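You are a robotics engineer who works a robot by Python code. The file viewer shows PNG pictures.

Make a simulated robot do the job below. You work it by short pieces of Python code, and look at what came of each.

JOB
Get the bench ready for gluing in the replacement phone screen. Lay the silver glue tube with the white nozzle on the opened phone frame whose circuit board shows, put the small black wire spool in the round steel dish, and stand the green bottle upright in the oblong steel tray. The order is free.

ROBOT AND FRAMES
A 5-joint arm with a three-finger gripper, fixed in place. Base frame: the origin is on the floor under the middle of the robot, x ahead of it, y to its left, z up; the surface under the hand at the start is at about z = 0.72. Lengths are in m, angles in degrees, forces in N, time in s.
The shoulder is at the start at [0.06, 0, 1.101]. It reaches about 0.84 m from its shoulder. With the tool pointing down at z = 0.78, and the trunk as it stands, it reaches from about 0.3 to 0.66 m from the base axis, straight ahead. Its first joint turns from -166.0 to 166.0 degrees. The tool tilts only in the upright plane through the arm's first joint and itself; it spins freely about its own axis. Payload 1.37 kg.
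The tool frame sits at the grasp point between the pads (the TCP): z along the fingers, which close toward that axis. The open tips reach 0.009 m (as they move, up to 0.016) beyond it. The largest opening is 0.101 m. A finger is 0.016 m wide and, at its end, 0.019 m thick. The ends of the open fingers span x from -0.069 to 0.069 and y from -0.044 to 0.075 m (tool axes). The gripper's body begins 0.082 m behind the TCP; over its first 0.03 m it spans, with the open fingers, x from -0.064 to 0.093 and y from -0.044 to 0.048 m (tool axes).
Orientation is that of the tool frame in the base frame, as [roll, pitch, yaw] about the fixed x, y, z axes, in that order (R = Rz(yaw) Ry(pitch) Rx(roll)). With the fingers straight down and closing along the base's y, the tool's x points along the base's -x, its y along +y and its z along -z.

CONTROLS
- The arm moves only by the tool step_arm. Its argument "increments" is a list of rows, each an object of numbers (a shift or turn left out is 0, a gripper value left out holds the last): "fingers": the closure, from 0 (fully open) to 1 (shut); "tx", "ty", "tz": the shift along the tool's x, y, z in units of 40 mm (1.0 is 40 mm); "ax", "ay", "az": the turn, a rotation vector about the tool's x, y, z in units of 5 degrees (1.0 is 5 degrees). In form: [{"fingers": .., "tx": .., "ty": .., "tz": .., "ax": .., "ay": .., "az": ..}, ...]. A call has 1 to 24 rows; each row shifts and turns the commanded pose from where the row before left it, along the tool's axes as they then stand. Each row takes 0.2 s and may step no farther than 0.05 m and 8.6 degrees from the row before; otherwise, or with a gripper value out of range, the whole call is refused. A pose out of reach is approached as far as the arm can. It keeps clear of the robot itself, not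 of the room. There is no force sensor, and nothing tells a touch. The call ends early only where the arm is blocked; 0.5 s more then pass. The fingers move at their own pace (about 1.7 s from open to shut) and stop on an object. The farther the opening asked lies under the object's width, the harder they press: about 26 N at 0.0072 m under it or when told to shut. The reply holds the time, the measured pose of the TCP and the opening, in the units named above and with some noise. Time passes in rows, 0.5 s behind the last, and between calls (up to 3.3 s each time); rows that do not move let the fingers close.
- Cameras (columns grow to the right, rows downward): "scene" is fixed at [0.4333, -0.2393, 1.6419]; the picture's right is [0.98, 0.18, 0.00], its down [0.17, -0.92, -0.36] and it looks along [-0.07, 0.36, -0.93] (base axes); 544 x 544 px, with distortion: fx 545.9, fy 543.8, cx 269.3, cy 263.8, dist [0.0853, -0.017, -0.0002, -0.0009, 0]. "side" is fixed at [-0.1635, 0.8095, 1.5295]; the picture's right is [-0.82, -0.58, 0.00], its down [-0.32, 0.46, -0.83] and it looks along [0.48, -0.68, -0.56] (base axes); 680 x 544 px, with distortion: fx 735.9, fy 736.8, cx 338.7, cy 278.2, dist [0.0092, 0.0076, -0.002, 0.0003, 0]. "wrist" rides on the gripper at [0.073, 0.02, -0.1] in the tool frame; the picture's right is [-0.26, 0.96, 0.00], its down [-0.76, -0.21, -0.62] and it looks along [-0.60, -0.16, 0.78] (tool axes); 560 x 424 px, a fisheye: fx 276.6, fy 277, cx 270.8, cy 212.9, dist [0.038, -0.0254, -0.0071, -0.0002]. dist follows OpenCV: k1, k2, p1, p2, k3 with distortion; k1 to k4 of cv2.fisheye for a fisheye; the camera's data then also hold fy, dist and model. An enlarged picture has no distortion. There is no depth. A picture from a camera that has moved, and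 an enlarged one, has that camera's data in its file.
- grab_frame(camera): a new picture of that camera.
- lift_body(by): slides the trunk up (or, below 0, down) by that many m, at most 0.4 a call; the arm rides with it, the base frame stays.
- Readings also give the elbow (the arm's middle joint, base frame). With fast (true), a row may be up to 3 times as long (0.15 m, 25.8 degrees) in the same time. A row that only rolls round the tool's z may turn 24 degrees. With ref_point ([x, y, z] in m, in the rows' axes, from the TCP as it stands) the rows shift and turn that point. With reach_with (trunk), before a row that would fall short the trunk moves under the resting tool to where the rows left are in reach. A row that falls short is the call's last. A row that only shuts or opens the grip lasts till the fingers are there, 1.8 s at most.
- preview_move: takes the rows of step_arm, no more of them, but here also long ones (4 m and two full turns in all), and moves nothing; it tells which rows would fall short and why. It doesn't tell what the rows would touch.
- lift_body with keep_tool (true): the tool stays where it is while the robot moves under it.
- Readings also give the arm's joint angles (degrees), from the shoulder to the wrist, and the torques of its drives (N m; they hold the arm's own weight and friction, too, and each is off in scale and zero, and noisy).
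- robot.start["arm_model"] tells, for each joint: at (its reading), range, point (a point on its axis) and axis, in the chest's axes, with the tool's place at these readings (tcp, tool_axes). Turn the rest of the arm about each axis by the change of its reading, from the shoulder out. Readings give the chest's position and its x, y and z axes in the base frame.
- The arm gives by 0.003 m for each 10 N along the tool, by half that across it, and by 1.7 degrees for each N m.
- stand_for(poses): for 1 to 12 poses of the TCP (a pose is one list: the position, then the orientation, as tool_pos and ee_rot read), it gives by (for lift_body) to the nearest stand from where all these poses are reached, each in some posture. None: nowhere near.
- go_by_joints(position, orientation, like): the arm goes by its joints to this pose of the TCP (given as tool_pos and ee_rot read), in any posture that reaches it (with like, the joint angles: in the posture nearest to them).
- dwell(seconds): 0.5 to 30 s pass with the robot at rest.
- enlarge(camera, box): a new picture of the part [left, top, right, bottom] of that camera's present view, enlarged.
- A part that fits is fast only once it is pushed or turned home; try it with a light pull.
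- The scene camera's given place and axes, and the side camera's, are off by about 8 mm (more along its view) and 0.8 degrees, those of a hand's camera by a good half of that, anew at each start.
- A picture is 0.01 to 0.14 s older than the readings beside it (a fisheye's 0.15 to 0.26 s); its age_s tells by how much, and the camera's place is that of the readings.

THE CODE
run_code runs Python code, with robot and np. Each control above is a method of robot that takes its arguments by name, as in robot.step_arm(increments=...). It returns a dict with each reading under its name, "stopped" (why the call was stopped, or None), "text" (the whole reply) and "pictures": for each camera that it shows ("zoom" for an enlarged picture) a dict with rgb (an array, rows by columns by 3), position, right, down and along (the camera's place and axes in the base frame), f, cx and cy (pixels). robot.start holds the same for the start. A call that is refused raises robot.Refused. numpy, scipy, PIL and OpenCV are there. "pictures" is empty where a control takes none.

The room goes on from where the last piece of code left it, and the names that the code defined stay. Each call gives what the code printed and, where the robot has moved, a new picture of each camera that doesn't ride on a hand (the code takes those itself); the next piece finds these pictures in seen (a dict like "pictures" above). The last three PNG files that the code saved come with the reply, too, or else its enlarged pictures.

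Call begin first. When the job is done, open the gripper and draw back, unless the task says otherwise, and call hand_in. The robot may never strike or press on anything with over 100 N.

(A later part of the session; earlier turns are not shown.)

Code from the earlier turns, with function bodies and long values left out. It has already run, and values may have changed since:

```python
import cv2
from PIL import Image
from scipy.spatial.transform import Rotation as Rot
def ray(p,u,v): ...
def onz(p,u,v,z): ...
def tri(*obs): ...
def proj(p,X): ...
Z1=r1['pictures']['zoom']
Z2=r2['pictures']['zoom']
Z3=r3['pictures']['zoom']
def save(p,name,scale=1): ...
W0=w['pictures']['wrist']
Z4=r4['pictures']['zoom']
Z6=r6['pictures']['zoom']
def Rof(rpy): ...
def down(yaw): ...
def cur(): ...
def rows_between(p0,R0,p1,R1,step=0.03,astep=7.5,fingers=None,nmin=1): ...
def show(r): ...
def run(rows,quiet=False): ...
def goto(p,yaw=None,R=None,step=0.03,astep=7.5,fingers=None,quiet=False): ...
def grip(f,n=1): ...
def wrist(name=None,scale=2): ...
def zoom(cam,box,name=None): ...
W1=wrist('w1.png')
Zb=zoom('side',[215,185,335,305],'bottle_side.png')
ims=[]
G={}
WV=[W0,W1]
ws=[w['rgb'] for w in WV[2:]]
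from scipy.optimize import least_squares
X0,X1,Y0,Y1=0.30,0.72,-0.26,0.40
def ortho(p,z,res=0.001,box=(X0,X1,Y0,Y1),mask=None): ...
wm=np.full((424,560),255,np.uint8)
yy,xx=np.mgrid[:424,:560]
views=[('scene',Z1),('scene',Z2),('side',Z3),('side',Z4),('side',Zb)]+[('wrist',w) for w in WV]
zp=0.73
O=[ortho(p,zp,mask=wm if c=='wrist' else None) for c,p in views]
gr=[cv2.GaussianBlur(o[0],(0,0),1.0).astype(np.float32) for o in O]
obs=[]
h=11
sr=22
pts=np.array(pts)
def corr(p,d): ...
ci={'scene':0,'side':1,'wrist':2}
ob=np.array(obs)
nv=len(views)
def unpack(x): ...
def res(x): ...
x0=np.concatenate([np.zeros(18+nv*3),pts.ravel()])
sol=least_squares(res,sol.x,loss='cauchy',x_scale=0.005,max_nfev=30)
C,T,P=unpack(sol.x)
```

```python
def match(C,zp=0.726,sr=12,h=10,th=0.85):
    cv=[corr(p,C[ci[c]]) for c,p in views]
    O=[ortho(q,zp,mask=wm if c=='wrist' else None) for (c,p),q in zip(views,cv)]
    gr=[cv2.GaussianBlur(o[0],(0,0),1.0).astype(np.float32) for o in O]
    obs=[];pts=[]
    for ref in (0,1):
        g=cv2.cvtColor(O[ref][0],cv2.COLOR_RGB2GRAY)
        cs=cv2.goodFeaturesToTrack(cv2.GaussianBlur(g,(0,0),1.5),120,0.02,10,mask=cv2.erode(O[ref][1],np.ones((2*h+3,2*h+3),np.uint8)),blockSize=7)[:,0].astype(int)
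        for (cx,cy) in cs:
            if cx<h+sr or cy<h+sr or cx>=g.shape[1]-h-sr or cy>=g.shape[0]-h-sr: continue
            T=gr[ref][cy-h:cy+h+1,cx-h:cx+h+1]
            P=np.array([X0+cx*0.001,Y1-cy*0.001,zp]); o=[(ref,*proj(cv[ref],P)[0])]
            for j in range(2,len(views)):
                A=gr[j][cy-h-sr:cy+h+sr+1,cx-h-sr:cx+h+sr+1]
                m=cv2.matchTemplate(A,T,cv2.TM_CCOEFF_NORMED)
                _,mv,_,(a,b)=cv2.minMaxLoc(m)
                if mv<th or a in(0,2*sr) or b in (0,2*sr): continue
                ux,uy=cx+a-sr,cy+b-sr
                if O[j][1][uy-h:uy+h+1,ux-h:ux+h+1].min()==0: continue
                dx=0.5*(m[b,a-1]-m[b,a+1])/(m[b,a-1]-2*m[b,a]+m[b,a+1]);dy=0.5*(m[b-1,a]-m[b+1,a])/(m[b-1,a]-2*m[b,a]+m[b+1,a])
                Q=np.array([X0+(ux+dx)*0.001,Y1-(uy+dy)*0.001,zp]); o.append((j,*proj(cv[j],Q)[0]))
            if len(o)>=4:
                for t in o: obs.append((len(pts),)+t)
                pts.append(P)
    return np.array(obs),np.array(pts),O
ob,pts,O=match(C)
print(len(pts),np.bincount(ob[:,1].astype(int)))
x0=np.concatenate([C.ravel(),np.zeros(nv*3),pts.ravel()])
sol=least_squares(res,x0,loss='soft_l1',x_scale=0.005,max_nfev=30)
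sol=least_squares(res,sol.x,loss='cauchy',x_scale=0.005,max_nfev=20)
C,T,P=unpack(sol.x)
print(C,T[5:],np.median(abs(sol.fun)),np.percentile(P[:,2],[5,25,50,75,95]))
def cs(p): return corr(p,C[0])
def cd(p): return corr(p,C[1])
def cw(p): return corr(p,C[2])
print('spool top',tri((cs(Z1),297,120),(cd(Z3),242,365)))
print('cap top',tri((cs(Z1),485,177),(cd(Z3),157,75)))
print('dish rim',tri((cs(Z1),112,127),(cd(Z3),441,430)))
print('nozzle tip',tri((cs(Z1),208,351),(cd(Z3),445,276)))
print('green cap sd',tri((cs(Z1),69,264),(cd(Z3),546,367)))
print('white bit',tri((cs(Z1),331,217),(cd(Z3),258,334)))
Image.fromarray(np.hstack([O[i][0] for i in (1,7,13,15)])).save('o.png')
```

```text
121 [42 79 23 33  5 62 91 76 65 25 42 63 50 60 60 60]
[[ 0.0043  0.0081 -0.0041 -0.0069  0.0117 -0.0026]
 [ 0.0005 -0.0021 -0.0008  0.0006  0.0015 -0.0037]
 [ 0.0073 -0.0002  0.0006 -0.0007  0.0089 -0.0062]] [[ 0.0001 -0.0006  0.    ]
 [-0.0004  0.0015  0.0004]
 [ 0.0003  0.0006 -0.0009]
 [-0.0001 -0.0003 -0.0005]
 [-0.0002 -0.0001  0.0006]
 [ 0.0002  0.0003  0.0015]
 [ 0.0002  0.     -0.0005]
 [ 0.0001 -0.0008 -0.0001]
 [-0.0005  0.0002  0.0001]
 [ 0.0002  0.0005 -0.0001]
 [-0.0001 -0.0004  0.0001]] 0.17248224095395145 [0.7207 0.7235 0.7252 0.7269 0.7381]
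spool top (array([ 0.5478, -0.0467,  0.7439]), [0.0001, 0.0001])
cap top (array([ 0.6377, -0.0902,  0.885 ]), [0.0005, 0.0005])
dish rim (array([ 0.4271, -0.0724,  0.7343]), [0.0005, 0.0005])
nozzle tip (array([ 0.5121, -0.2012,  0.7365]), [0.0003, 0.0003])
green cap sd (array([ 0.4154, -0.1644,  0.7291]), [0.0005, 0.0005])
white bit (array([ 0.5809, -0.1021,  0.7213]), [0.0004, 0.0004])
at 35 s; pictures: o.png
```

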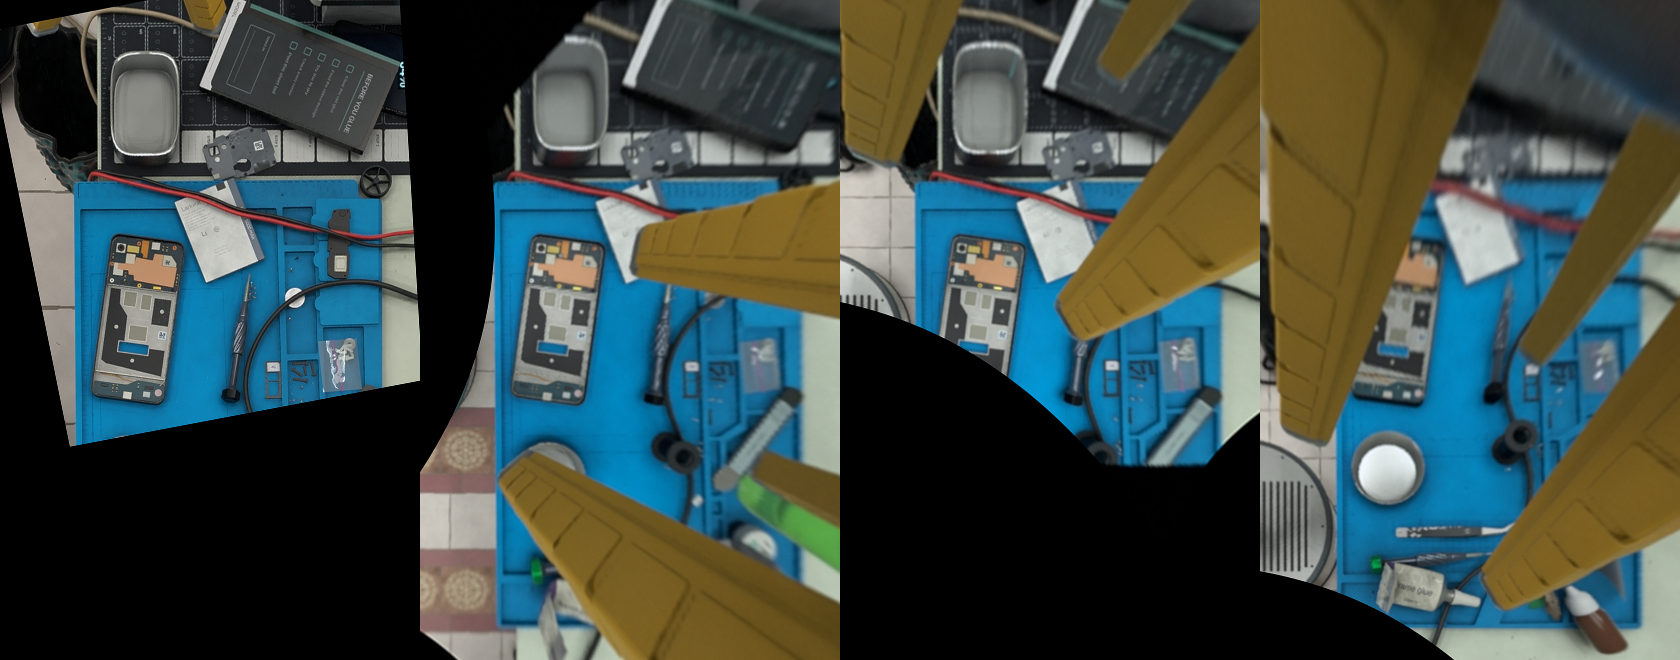

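```python
from PIL import ImageDraw
def mark(p,Ps,scale=1,col=(255,0,0),im=None,r=3):
    if im is None:
        im=Image.fromarray(p['rgb']); im=im.resize((int(im.width*scale),int(im.height*scale)),Image.LANCZOS)
    d=ImageDraw.Draw(im)
    for u,v in (proj(p,Ps)+0.5)*scale: d.ellipse([u-r,v-r,u+r,v+r],outline=col)
    return im
r,z,w=G[1.0]
tp=np.array(r['tool_pos']); ax=[tp+[0,0,-k] for k in (0,0.005,0.01,0.015)]
a=mark(cd(z),ax,1.5); b=mark(cw(w),ax,3); b=mark(w,ax,3,(0,255,0),b).crop((500,300,1100,800))
im=Image.new('RGB',(1620,820));im.paste(a,(0,0));im.paste(b,(1020,0));im.save('chk.png')
goto([0.44,0.0,0.90],200,astep=8)
goto([0.42,0.22,0.95],180,astep=8)
Zs1=zoom('scene',[305,315,395,405],'sp1.png'); Zs2=zoom('side',[240,255,345,345],'sp2.png')
```

```text
t 36.8 pos [0.4388, 0.0007, 0.9033] rot [-179.9, 0.0, -160.2] open 0.0985 stop None 
   q [0.0, 35.7, 0.0, 116.7, 0.0, 27.5, -19.8] tq [1.42, -15.39, -0.41, -3.01, 0.0, 0.19, -0.15] chest [0.0003, 0.0008, 1.1006]
t 39.5 pos [0.4199, 0.2164, 0.9507] rot [-180.0, 0.2, -179.8] open 0.0985 stop None 
   q [-30.9, 34.2, 0.0, 104.6, 0.0, 41.1, 30.8] tq [0.3, -15.76, -0.94, -3.77, -0.01, 0.18, -0.05] chest [-0.0005, 0.0007, 1.1006]
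at 40 s; pictures: scene, side, chk.png, sp1.png, sp2.png
```

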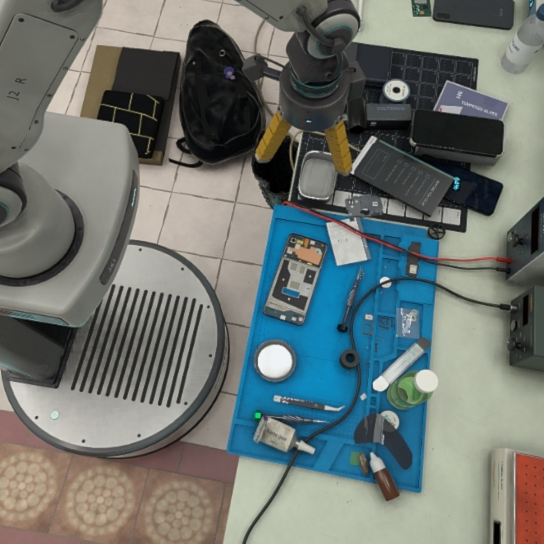

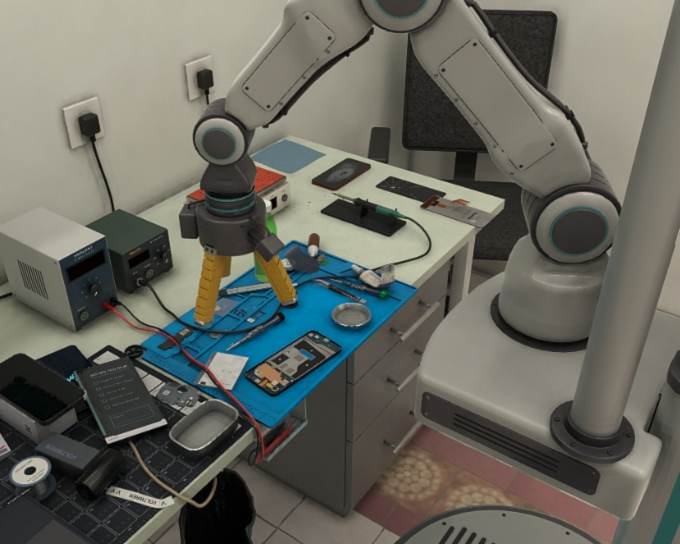

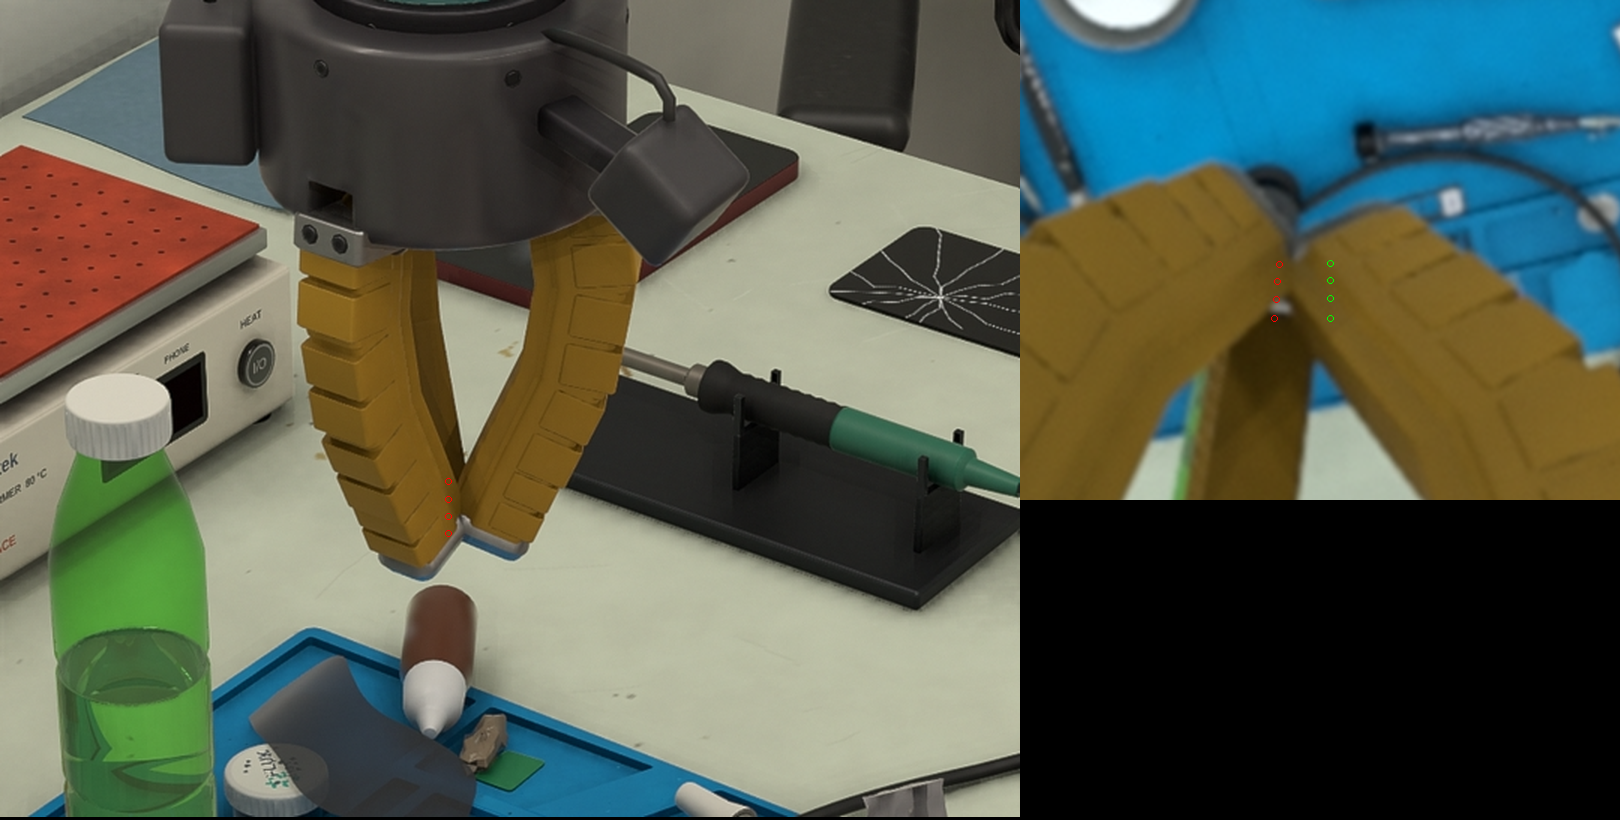

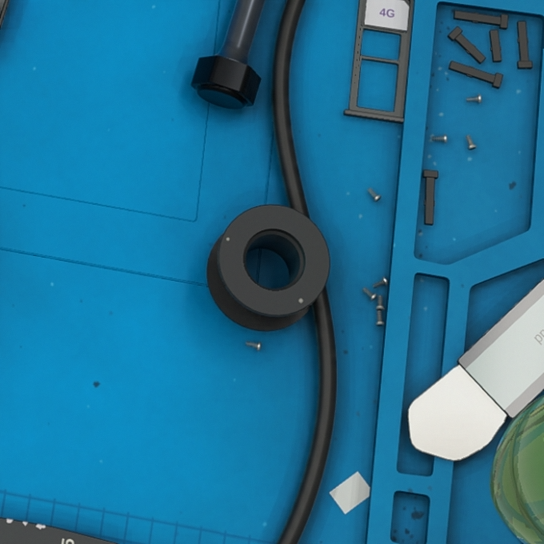

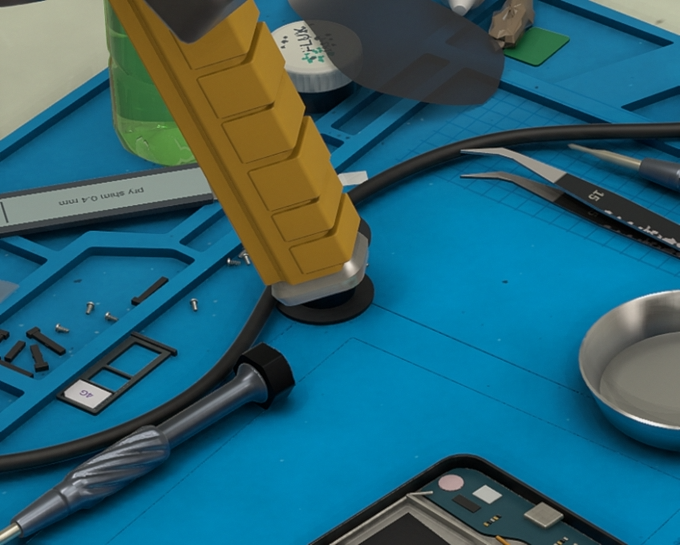

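```python
def planeview(p,o,eu,ev,ur,vr,res=0.00025,grid=0.01):
    us=np.arange(ur[0],ur[1],res);vs=np.arange(vr[1],vr[0],-res)
    uu,vv=np.meshgrid(us,vs)
    P=np.array(o)+uu.ravel()[:,None]*np.array(eu)+vv.ravel()[:,None]*np.array(ev)
    uv=proj(p,P).astype(np.float32)
    im=cv2.remap(np.ascontiguousarray(p['rgb']),uv[:,0].reshape(uu.shape),uv[:,1].reshape(uu.shape),cv2.INTER_CUBIC)
    ov=im.copy()
    if grid:
        for u in np.arange(np.ceil(ur[0]/grid)*grid,ur[1],grid):
            x=int(round((u-ur[0])/res));cv2.line(ov,(x,0),(x,im.shape[0]),(255,255,255),1)
        for v in np.arange(np.ceil(vr[0]/grid)*grid,vr[1],grid):
            y=int(round((vr[1]-v)/res));cv2.line(ov,(0,y),(im.shape[1],y),(255,255,255),1)
        im=cv2.addWeighted(im,0.75,ov,0.25,0)
        for u in np.arange(np.ceil(ur[0]/grid)*grid,ur[1],grid*(1 if grid/res>=38 else 2)):
            x=int(round((u-ur[0])/res));cv2.putText(im,'%d'%round(u*1000),(x-8,10),0,0.35,(255,0,0),1)
        for v in np.arange(np.ceil(vr[0]/grid)*grid,vr[1],grid):
            y=int(round((vr[1]-v)/res));cv2.putText(im,'%d'%round(v*1000),(0,y+3),0,0.35,(255,0,0),1)
    return im
ims=[]
for f in G:
    r,z,w=G[f]; tp=np.array([0.4505,-0.0004,0.9605])
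    ims.append(planeview(cd(z),tp+0.008*np.array([-0.5,0.866,0]),[-0.866,-0.5,0],[0,0,1],(-0.015,0.085),(-0.025,0.095)))
Image.fromarray(np.vstack([np.hstack(ims[:3]),np.hstack(ims[3:])])).save('prof.png')
def top(p,z,xr,yr,res=0.00025,grid=0.01): return planeview(p,[0,0,z],[1,0,0],[0,1,0],xr,yr,res,grid)
Image.fromarray(np.hstack([top(cs(Zs1),0.744,(0.49,0.61),(-0.11,0.01),0.0002),top(cd(Z3),0.744,(0.49,0.61),(-0.11,0.01),0.0002)])).save('spool.png')
Image.fromarray(np.hstack([top(cs(Z6),0.735,(0.38,0.54),(-0.25,-0.11),0.0002),top(cw(WV[10]),0.735,(0.38,0.54),(-0.25,-0.11),0.0002)])).save('tube.png')
```

```text
at 40 s; pictures: prof.png, spool.png, tube.png
```

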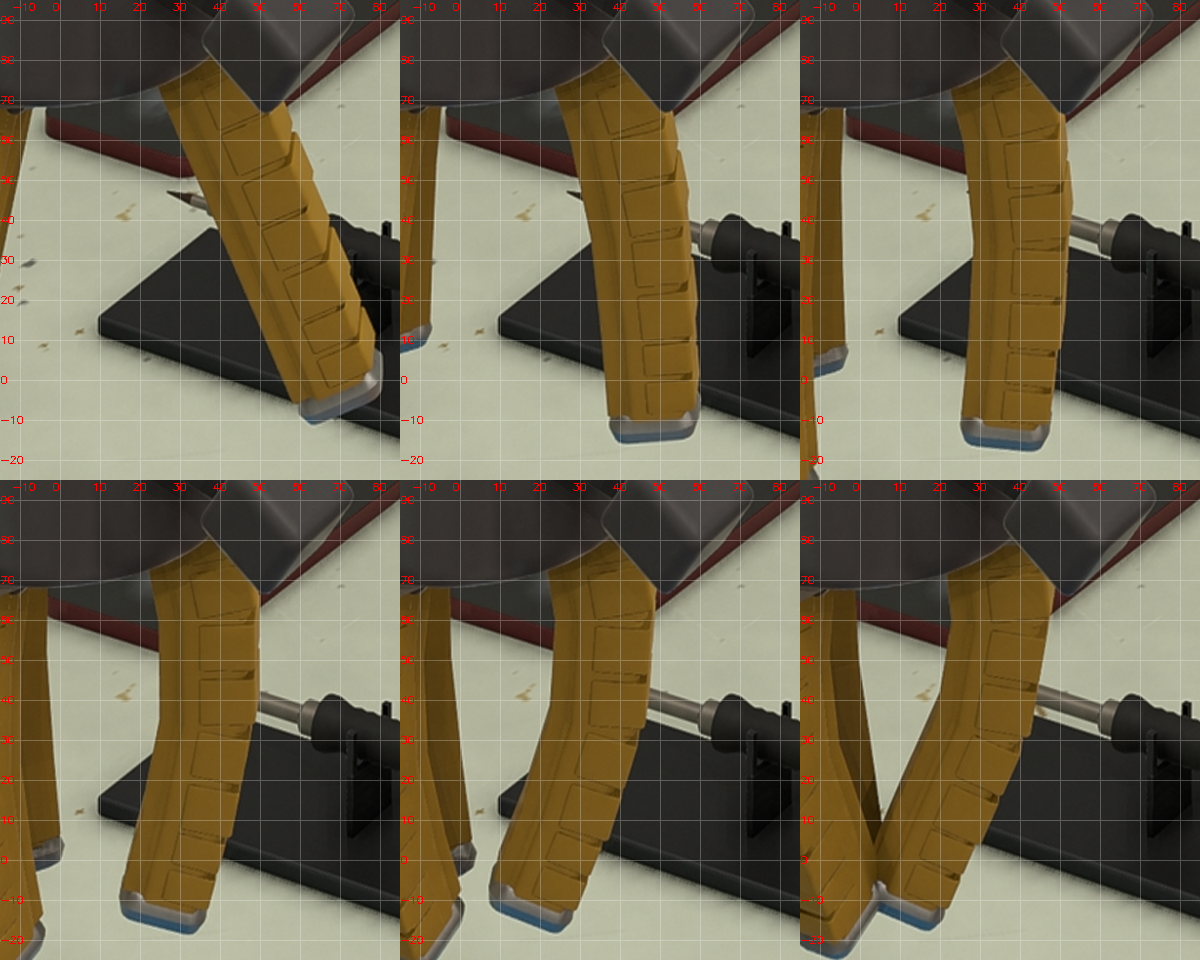

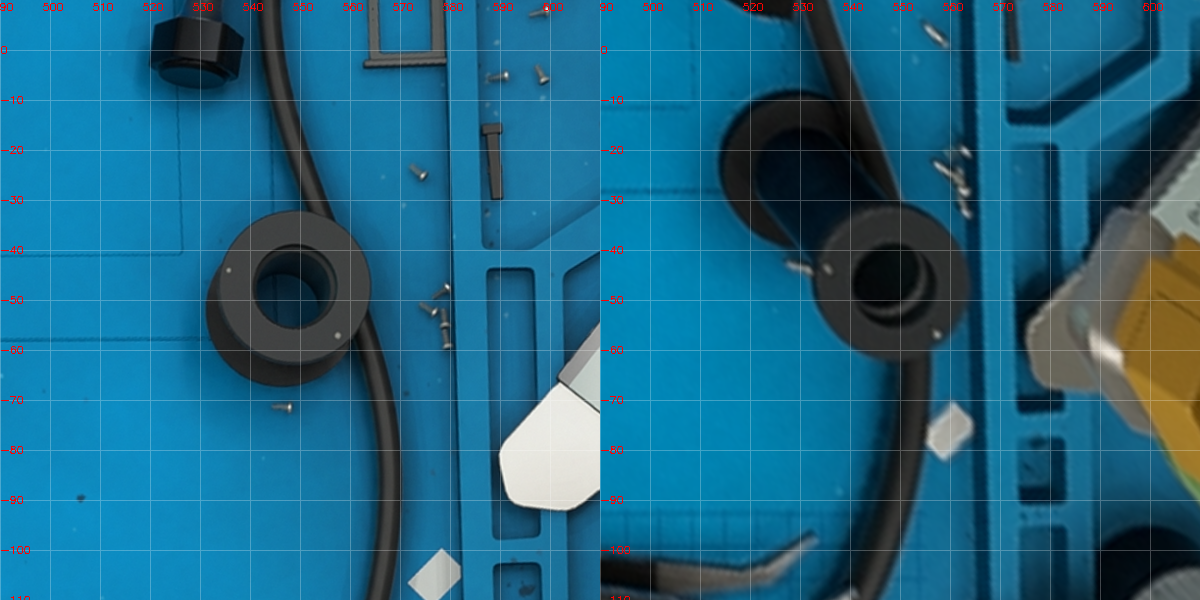

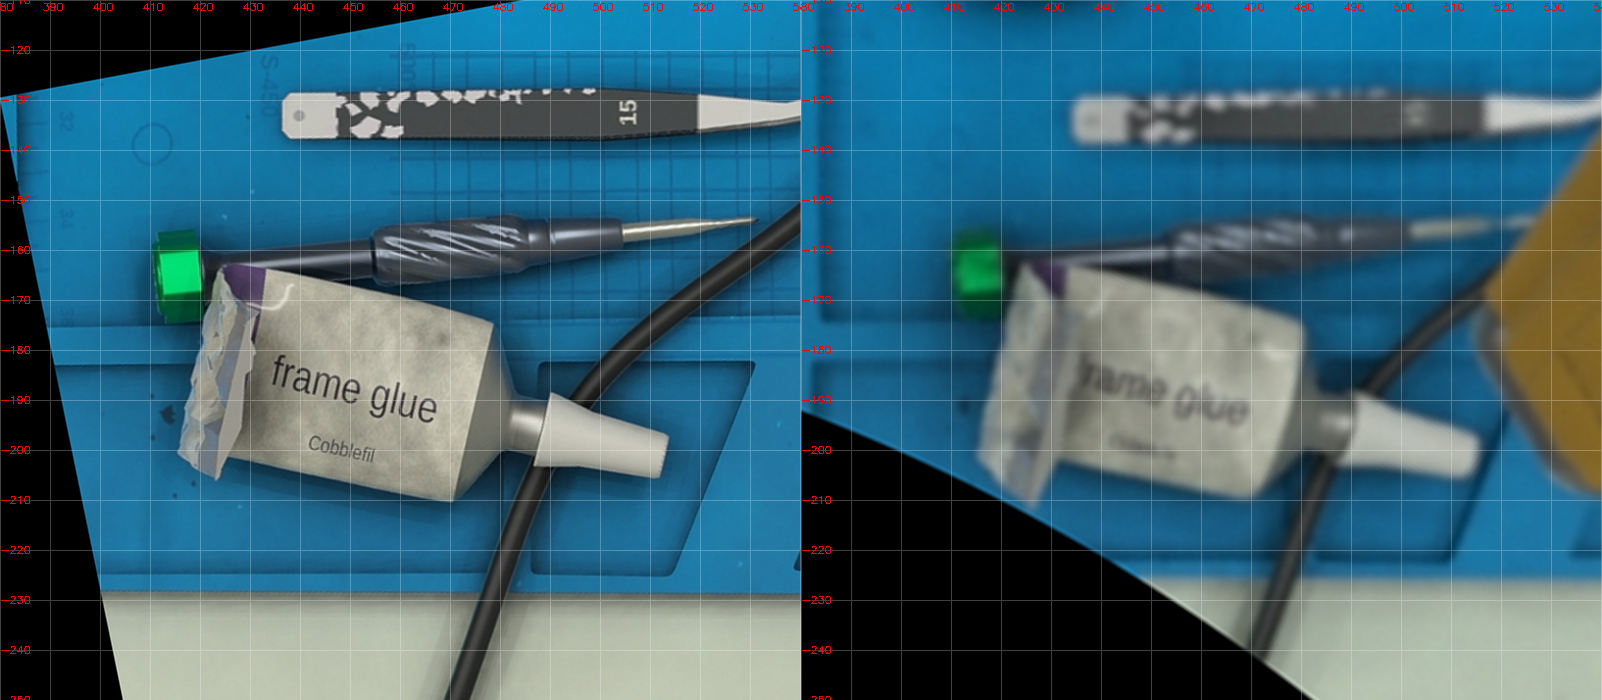

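```python
Zt1=zoom('scene',[275,135,365,225]); Zt2=zoom('side',[150,380,260,470])
Zbs=zoom('scene',[365,345,455,435])
b=np.array([0.6377,-0.0902,0])
def vview(p,b,ur=(-0.05,0.05),vr=(0.71,0.90),res=0.00025):
    d=np.array(b)-p['position'];d[2]=0;d/=np.linalg.norm(d);eu=np.array([d[1],-d[0],0]);print('eu',eu)
    return planeview(p,[b[0],b[1],0],eu,[0,0,1],ur,vr,res)
Image.fromarray(np.hstack([vview(cd(Zb),b),vview(cw(WV[5]),b),vview(cw(WV[3]),b),vview(cs(Zbs),b)])).save('bot.png')
def quad(z,xr,yr,ps,res=0.00025): return np.hstack([top(p,z,xr,yr,res) for p in ps])
ps=[cs(Zt1),cd(Zt2),cw(WV[7]),cw(WV[8])]
Image.fromarray(np.vstack([quad(z,(0.395,0.495),(0.225,0.365),ps) for z in (0.745,0.721)])).save('tray.png')
Image.fromarray(np.hstack([Zt1['rgb'],Zt2['rgb'][:544],Zbs['rgb']])).save('tz.png')
```

```text
eu [-0.7465 -0.6654  0.    ]
eu [-0.6614 -0.7501  0.    ]
eu [ 0.005 -1.     0.   ]
eu [ 0.6207 -0.7841  0.    ]
at 40 s; pictures: bot.png, tray.png, tz.png
```

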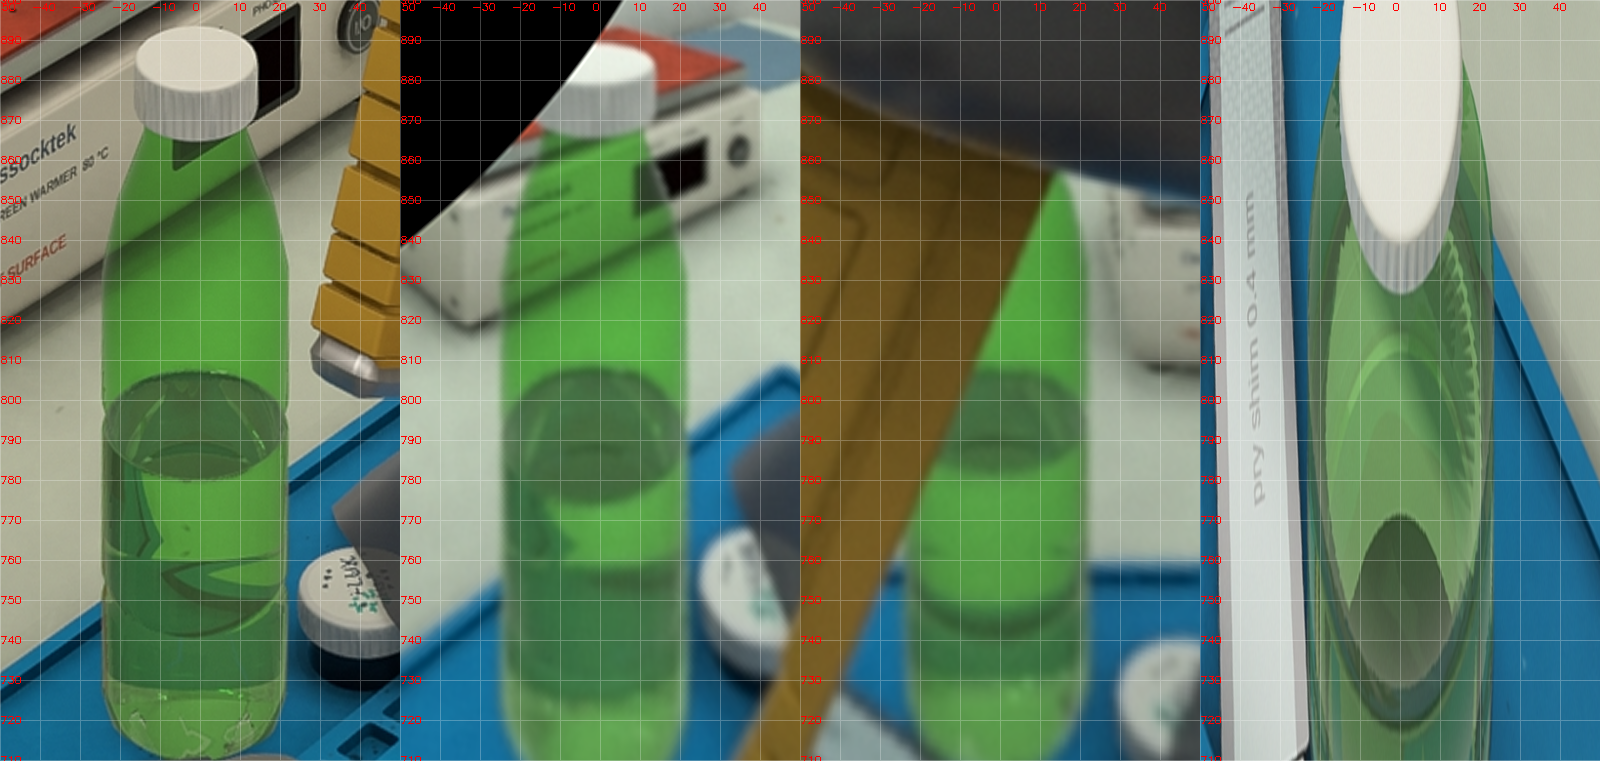

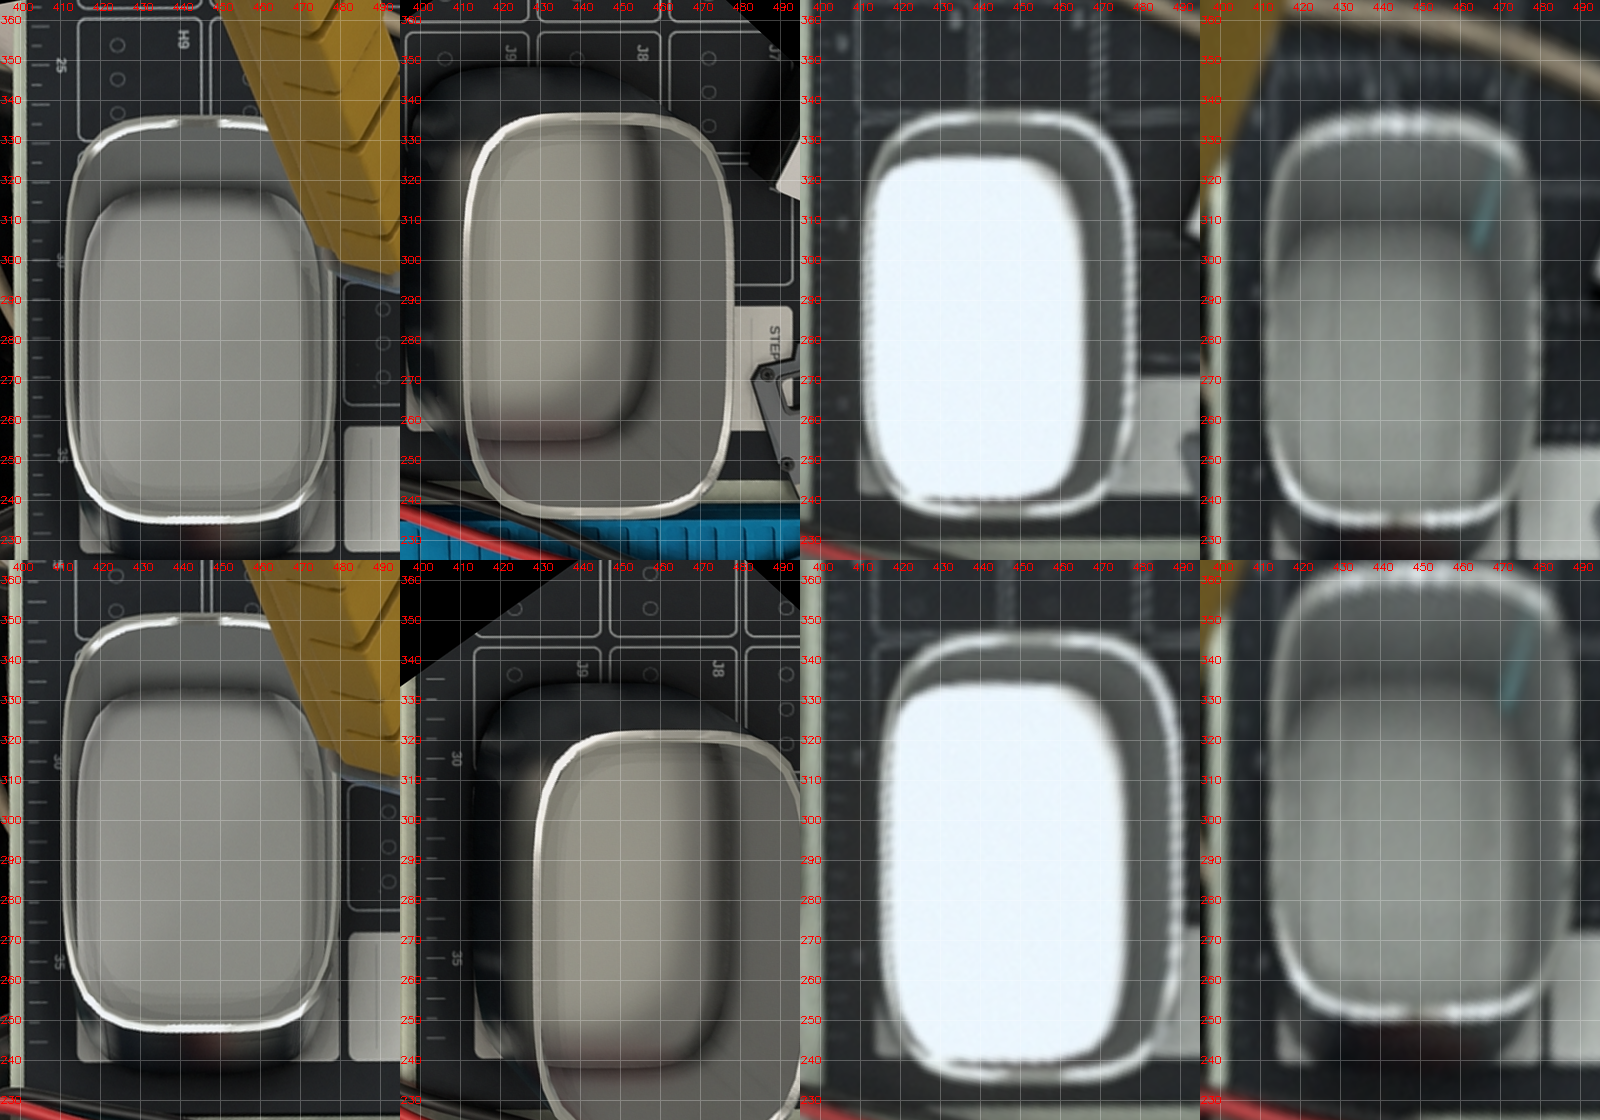

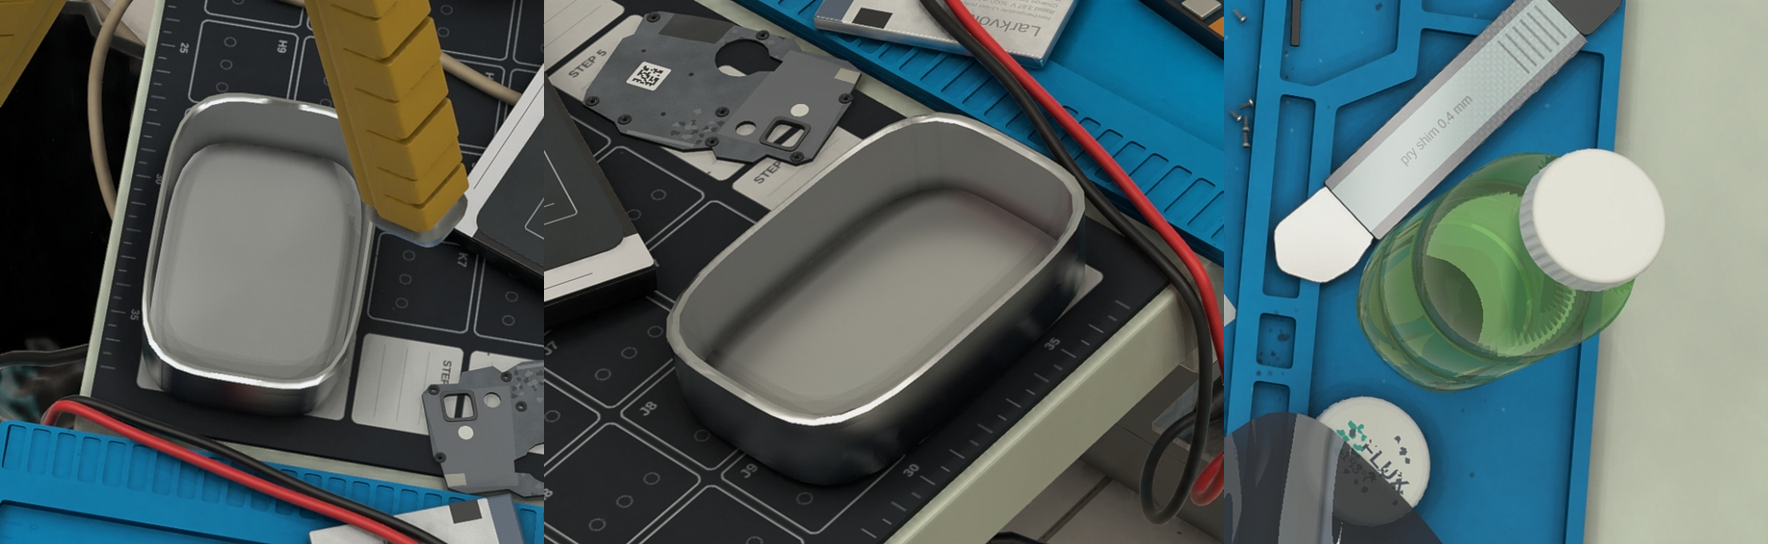

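```python
B=np.array([0.6385,-0.0895])
p0,R0=cur()
print(robot.preview_move(increments=rows_between(p0,R0,np.r_[B,0.94],down(180),step=0.1)+[{'tz':3.0}])['text'])
goto([0.56,0.03,0.95],180)
goto([*B,0.935],180,step=0.02)
goto([*B,0.925],180,step=0.02)
run([{}]*2)
w=wrist(); z=zoom('side',[200,130,350,300])
axis=[[*B,k] for k in (0.884,0.85,0.80,0.721)]
mark(cw(w),axis,2).save('a.png'); mark(cd(z),axis+[list(cur()[0])],1.3).save('b.png')
```

```text
every row is in reach
t 41.7 pos [0.5603, 0.0314, 0.9496] rot [-179.8, 0.0, -179.7] open 0.0985 stop None 
   q [-3.6, 46.0, 0.0, 79.8, 0.0, 54.3, 3.4] tq [0.89, -19.19, -0.46, -4.37, -0.01, 0.34, -0.09] chest [-0.0001, 0.0003, 1.1006]
t 44.0 pos [0.6388, -0.0903, 0.932] rot [180.0, -0.4, 179.6] open 0.0985 stop None 
   q [8.9, 66.5, 0.0, 39.1, 0.0, 74.8, -8.5] tq [0.53, -23.5, -0.43, -4.86, -0.03, 0.03, -0.05] chest [0.0018, -0.0002, 1.1012]
t 44.8 pos [0.6397, -0.0891, 0.9248] rot [-180.0, 0.2, -179.8] open 0.0985 stop None 
   q [8.8, 66.2, 0.0, 41.4, 0.0, 72.3, -8.9] tq [0.84, -22.49, -0.48, -4.62, -0.03, 0.16, -0.09] chest [0.0019, -0.0002, 1.1012]
t 45.5 pos [0.6396, -0.0891, 0.9249] rot [-180.0, 0.2, -179.9] open 0.0985 stop None 
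   q [8.8, 66.2, 0.0, 41.4, 0.0, 72.3, -8.9] tq [1.01, -22.72, -0.31, -4.92, -0.07, 0.18, -0.1] chest [0.0018, -0.0002, 1.1012]
at 45 s; pictures: scene, side, a.png, b.png
```

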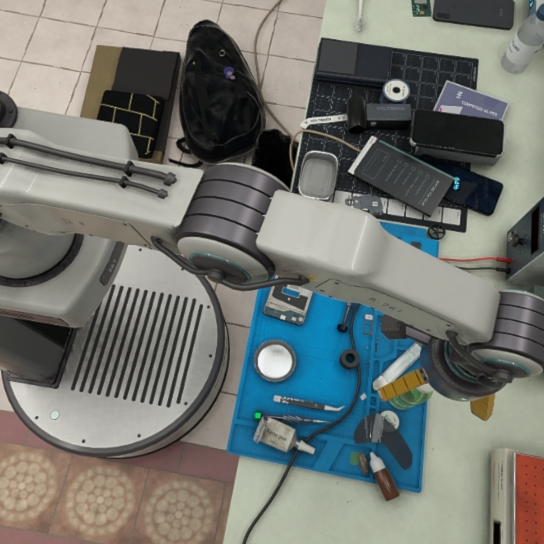

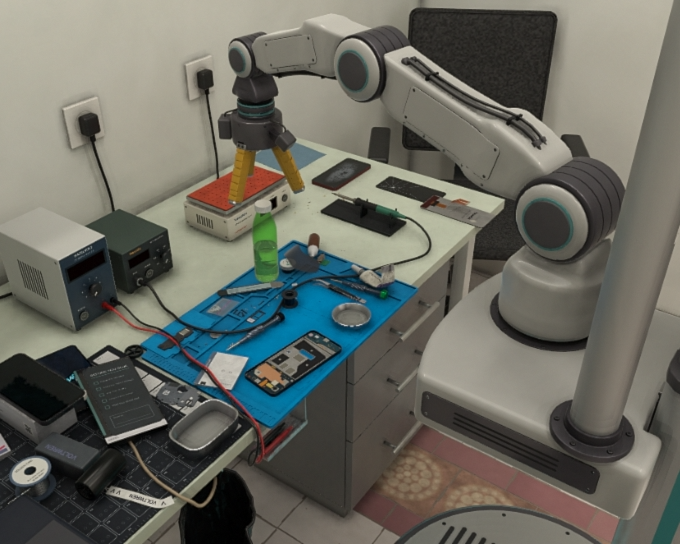

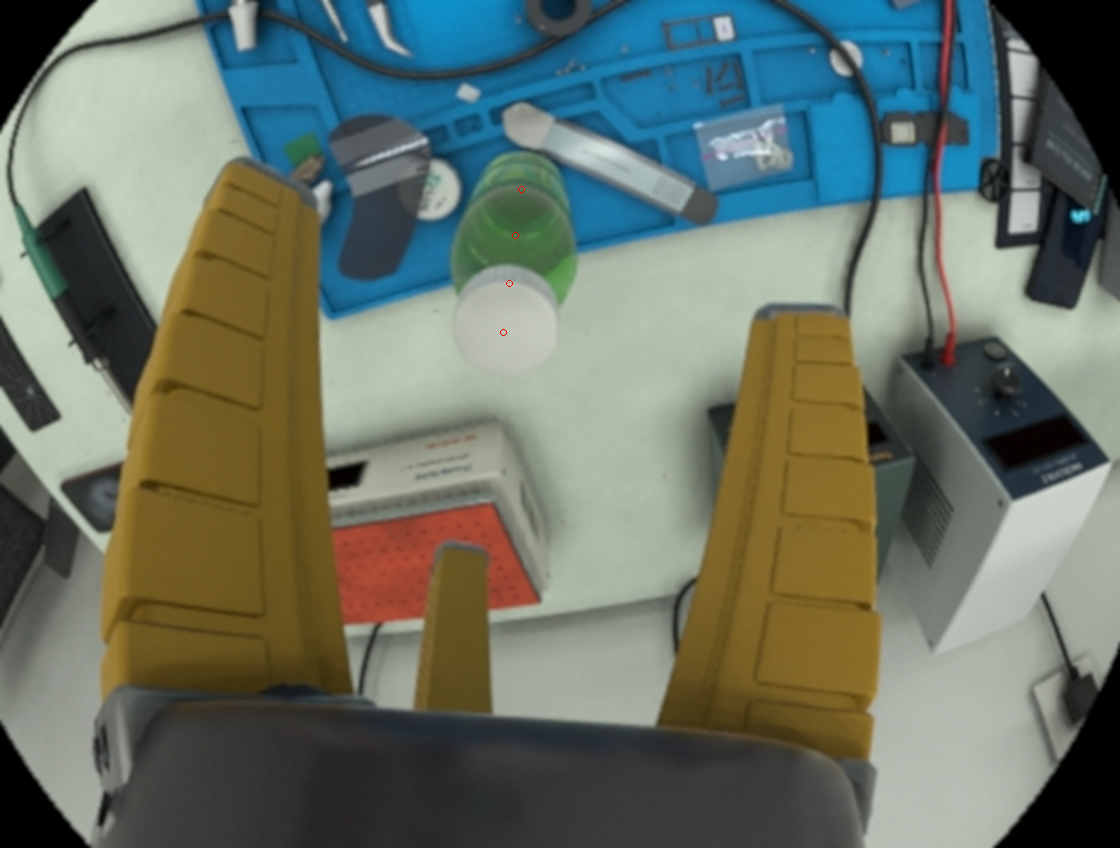

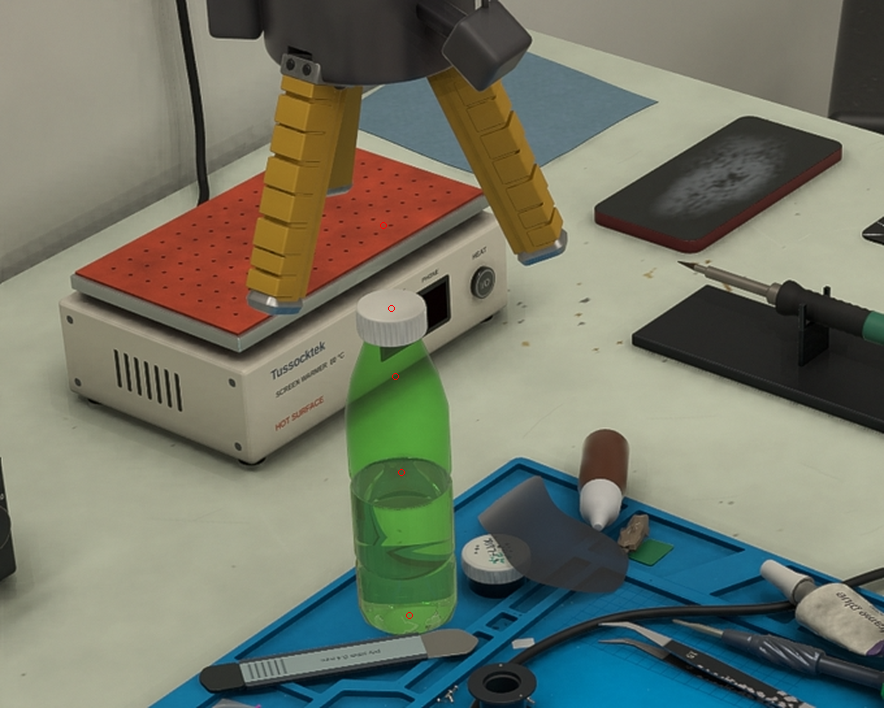

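```python
B=np.array([0.638,-0.0892])
goto([*B,0.86],180,step=0.015)
goto([*B,0.822],180,step=0.01)
grip(0.35,2)
w=wrist('a.png'); z=zoom('side',[200,160,340,300],'b.png')
```

```text
t 46.9 pos [0.6368, -0.0868, 0.8611] rot [-180.0, 0.2, -179.9] open 0.0985 stop None 
   q [8.7, 70.9, 0.0, 44.9, 0.0, 64.1, -8.8] tq [1.1, -22.96, -0.16, -4.44, -0.08, 0.07, -0.16] chest [0.0018, -0.0002, 1.1012]
t 48.2 pos [0.6378, -0.0903, 0.8202] rot [180.0, -0.1, 179.6] open 0.0985 stop None 
   q [8.9, 75.6, 0.0, 43.0, 0.0, 61.4, -8.5] tq [0.92, -22.22, -0.58, -5.26, -0.01, 0.33, -0.14] chest [0.0018, -0.0002, 1.1012]
t 49.9 pos [0.638, -0.0901, 0.82] rot [-180.0, -0.3, 179.5] open 0.0638 stop None 
   q [8.9, 76.1, 0.0, 41.9, 0.0, 62.3, -8.5] tq [0.94, -22.37, -0.64, -4.35, -0.08, 0.21, -0.11] chest [0.0018, -0.0002, 1.1012]
at 50 s; pictures: scene, side, a.png, b.png
```

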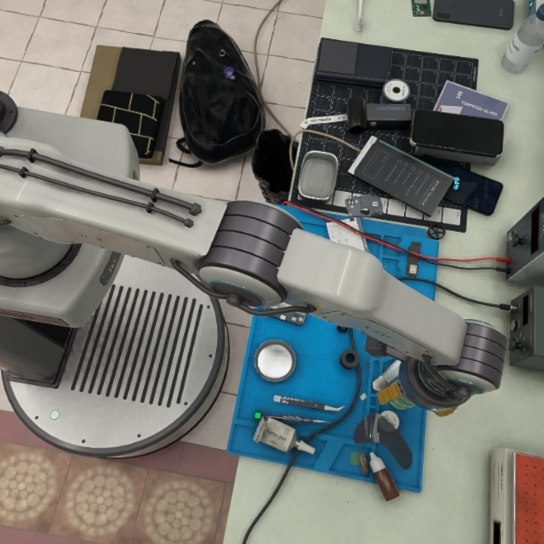

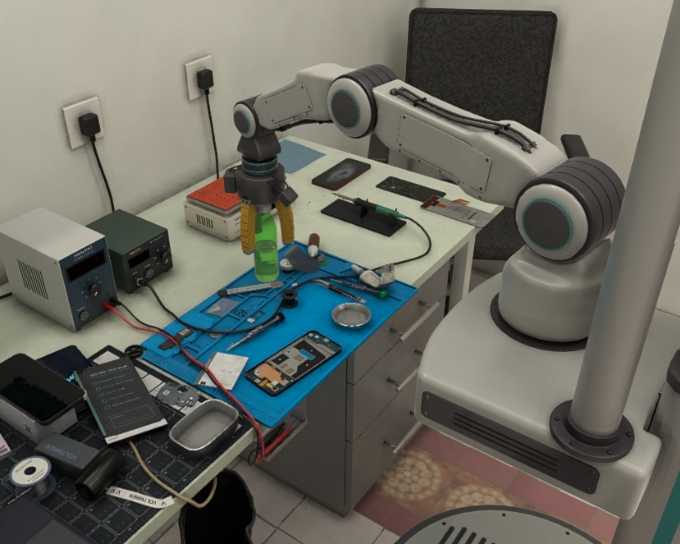

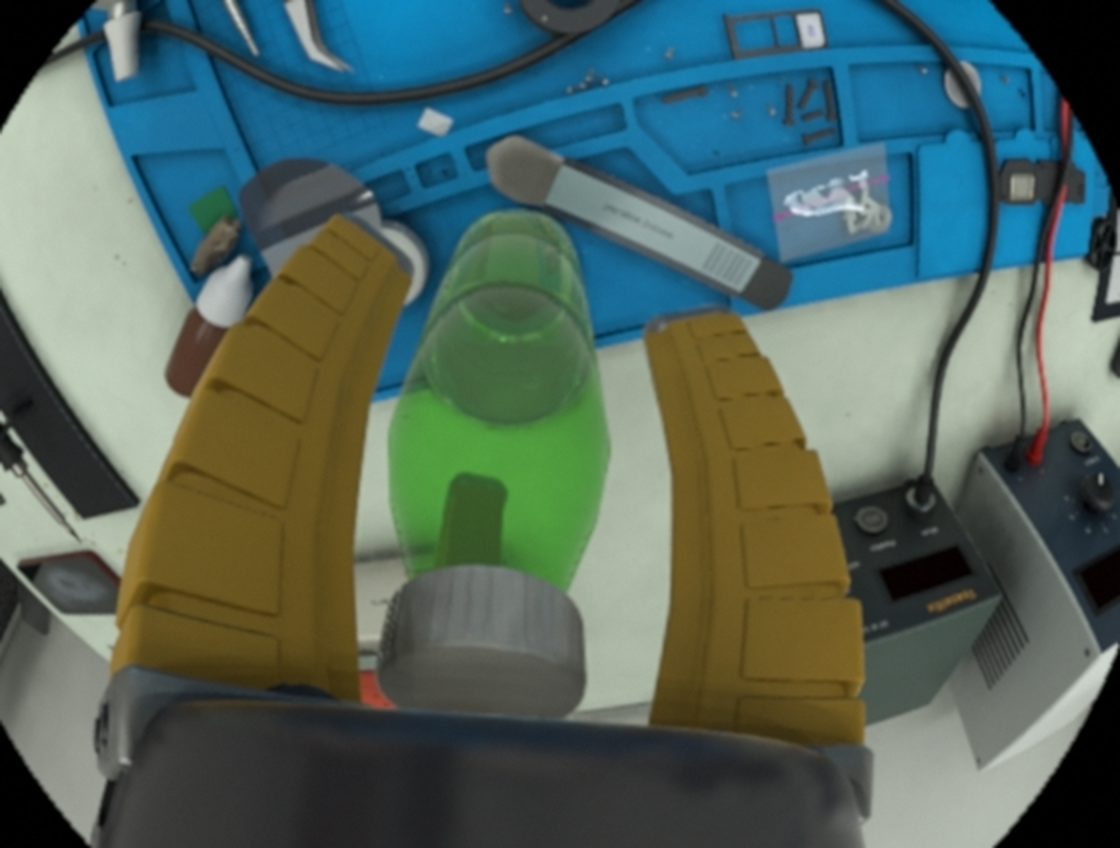

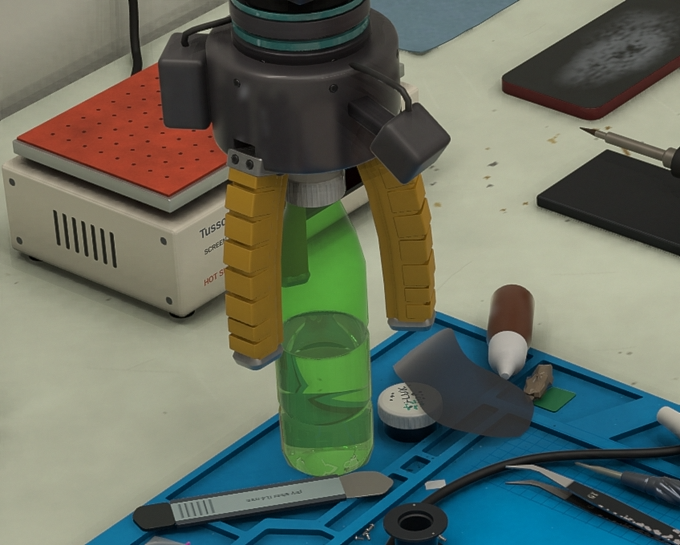

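```python
grip(0.47,1)
grip(0.55,1)
grip(0.66,3)
pg=cur()[0]
wg=wrist()
goto([pg[0],pg[1],0.84],180,step=0.005)
run([{}]*2)
w=wrist(); z=zoom('side',[200,160,340,300],'b.png')
Image.fromarray(np.hstack([wg['rgb'],w['rgb']])).resize((1680,636)).save('a.png')
```

```text
t 51.0 pos [0.6382, -0.0902, 0.8202] rot [-180.0, -0.4, 179.7] open 0.0526 stop None 
   q [8.9, 76.2, 0.0, 41.7, 0.0, 62.5, -8.5] tq [1.13, -22.67, -0.91, -4.36, -0.04, 0.21, -0.1] chest [0.0018, -0.0002, 1.1012]
t 52.1 pos [0.6383, -0.0907, 0.8203] rot [-180.0, -0.4, 179.7] open 0.0443 stop None 
   q [8.9, 76.2, 0.0, 41.5, 0.0, 62.6, -8.5] tq [1.12, -22.85, -0.47, -4.72, -0.03, 0.25, -0.13] chest [0.0019, -0.0002, 1.1012]
t 53.8 pos [0.6379, -0.0903, 0.8221] rot [180.0, -0.3, 179.7] open 0.0378 stop None 
   q [8.9, 76.0, 0.0, 41.7, 0.0, 62.6, -8.5] tq [0.66, -20.62, -0.2, -3.99, -0.01, 0.36, -0.09] chest [0.0016, -0.0002, 1.1012]
t 55.2 pos [0.638, -0.0912, 0.838] rot [-180.0, 0.0, -179.9] open 0.0373 stop None 
   q [9.0, 73.9, 0.0, 42.9, 0.0, 63.2, -9.1] tq [1.0, -23.24, -0.3, -4.69, -0.08, 0.08, -0.06] chest [0.0019, -0.0002, 1.1012]
t 55.8 pos [0.6381, -0.0911, 0.8379] rot [-180.0, 0.1, -179.9] open 0.0373 stop None 
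   q [9.0, 73.9, 0.0, 42.9, 0.0, 63.1, -9.1] tq [1.04, -23.33, -0.42, -5.19, -0.02, 0.22, -0.14] chest [0.0019, -0.0002, 1.1012]
at 56 s; pictures: scene, side, b.png, a.png
```

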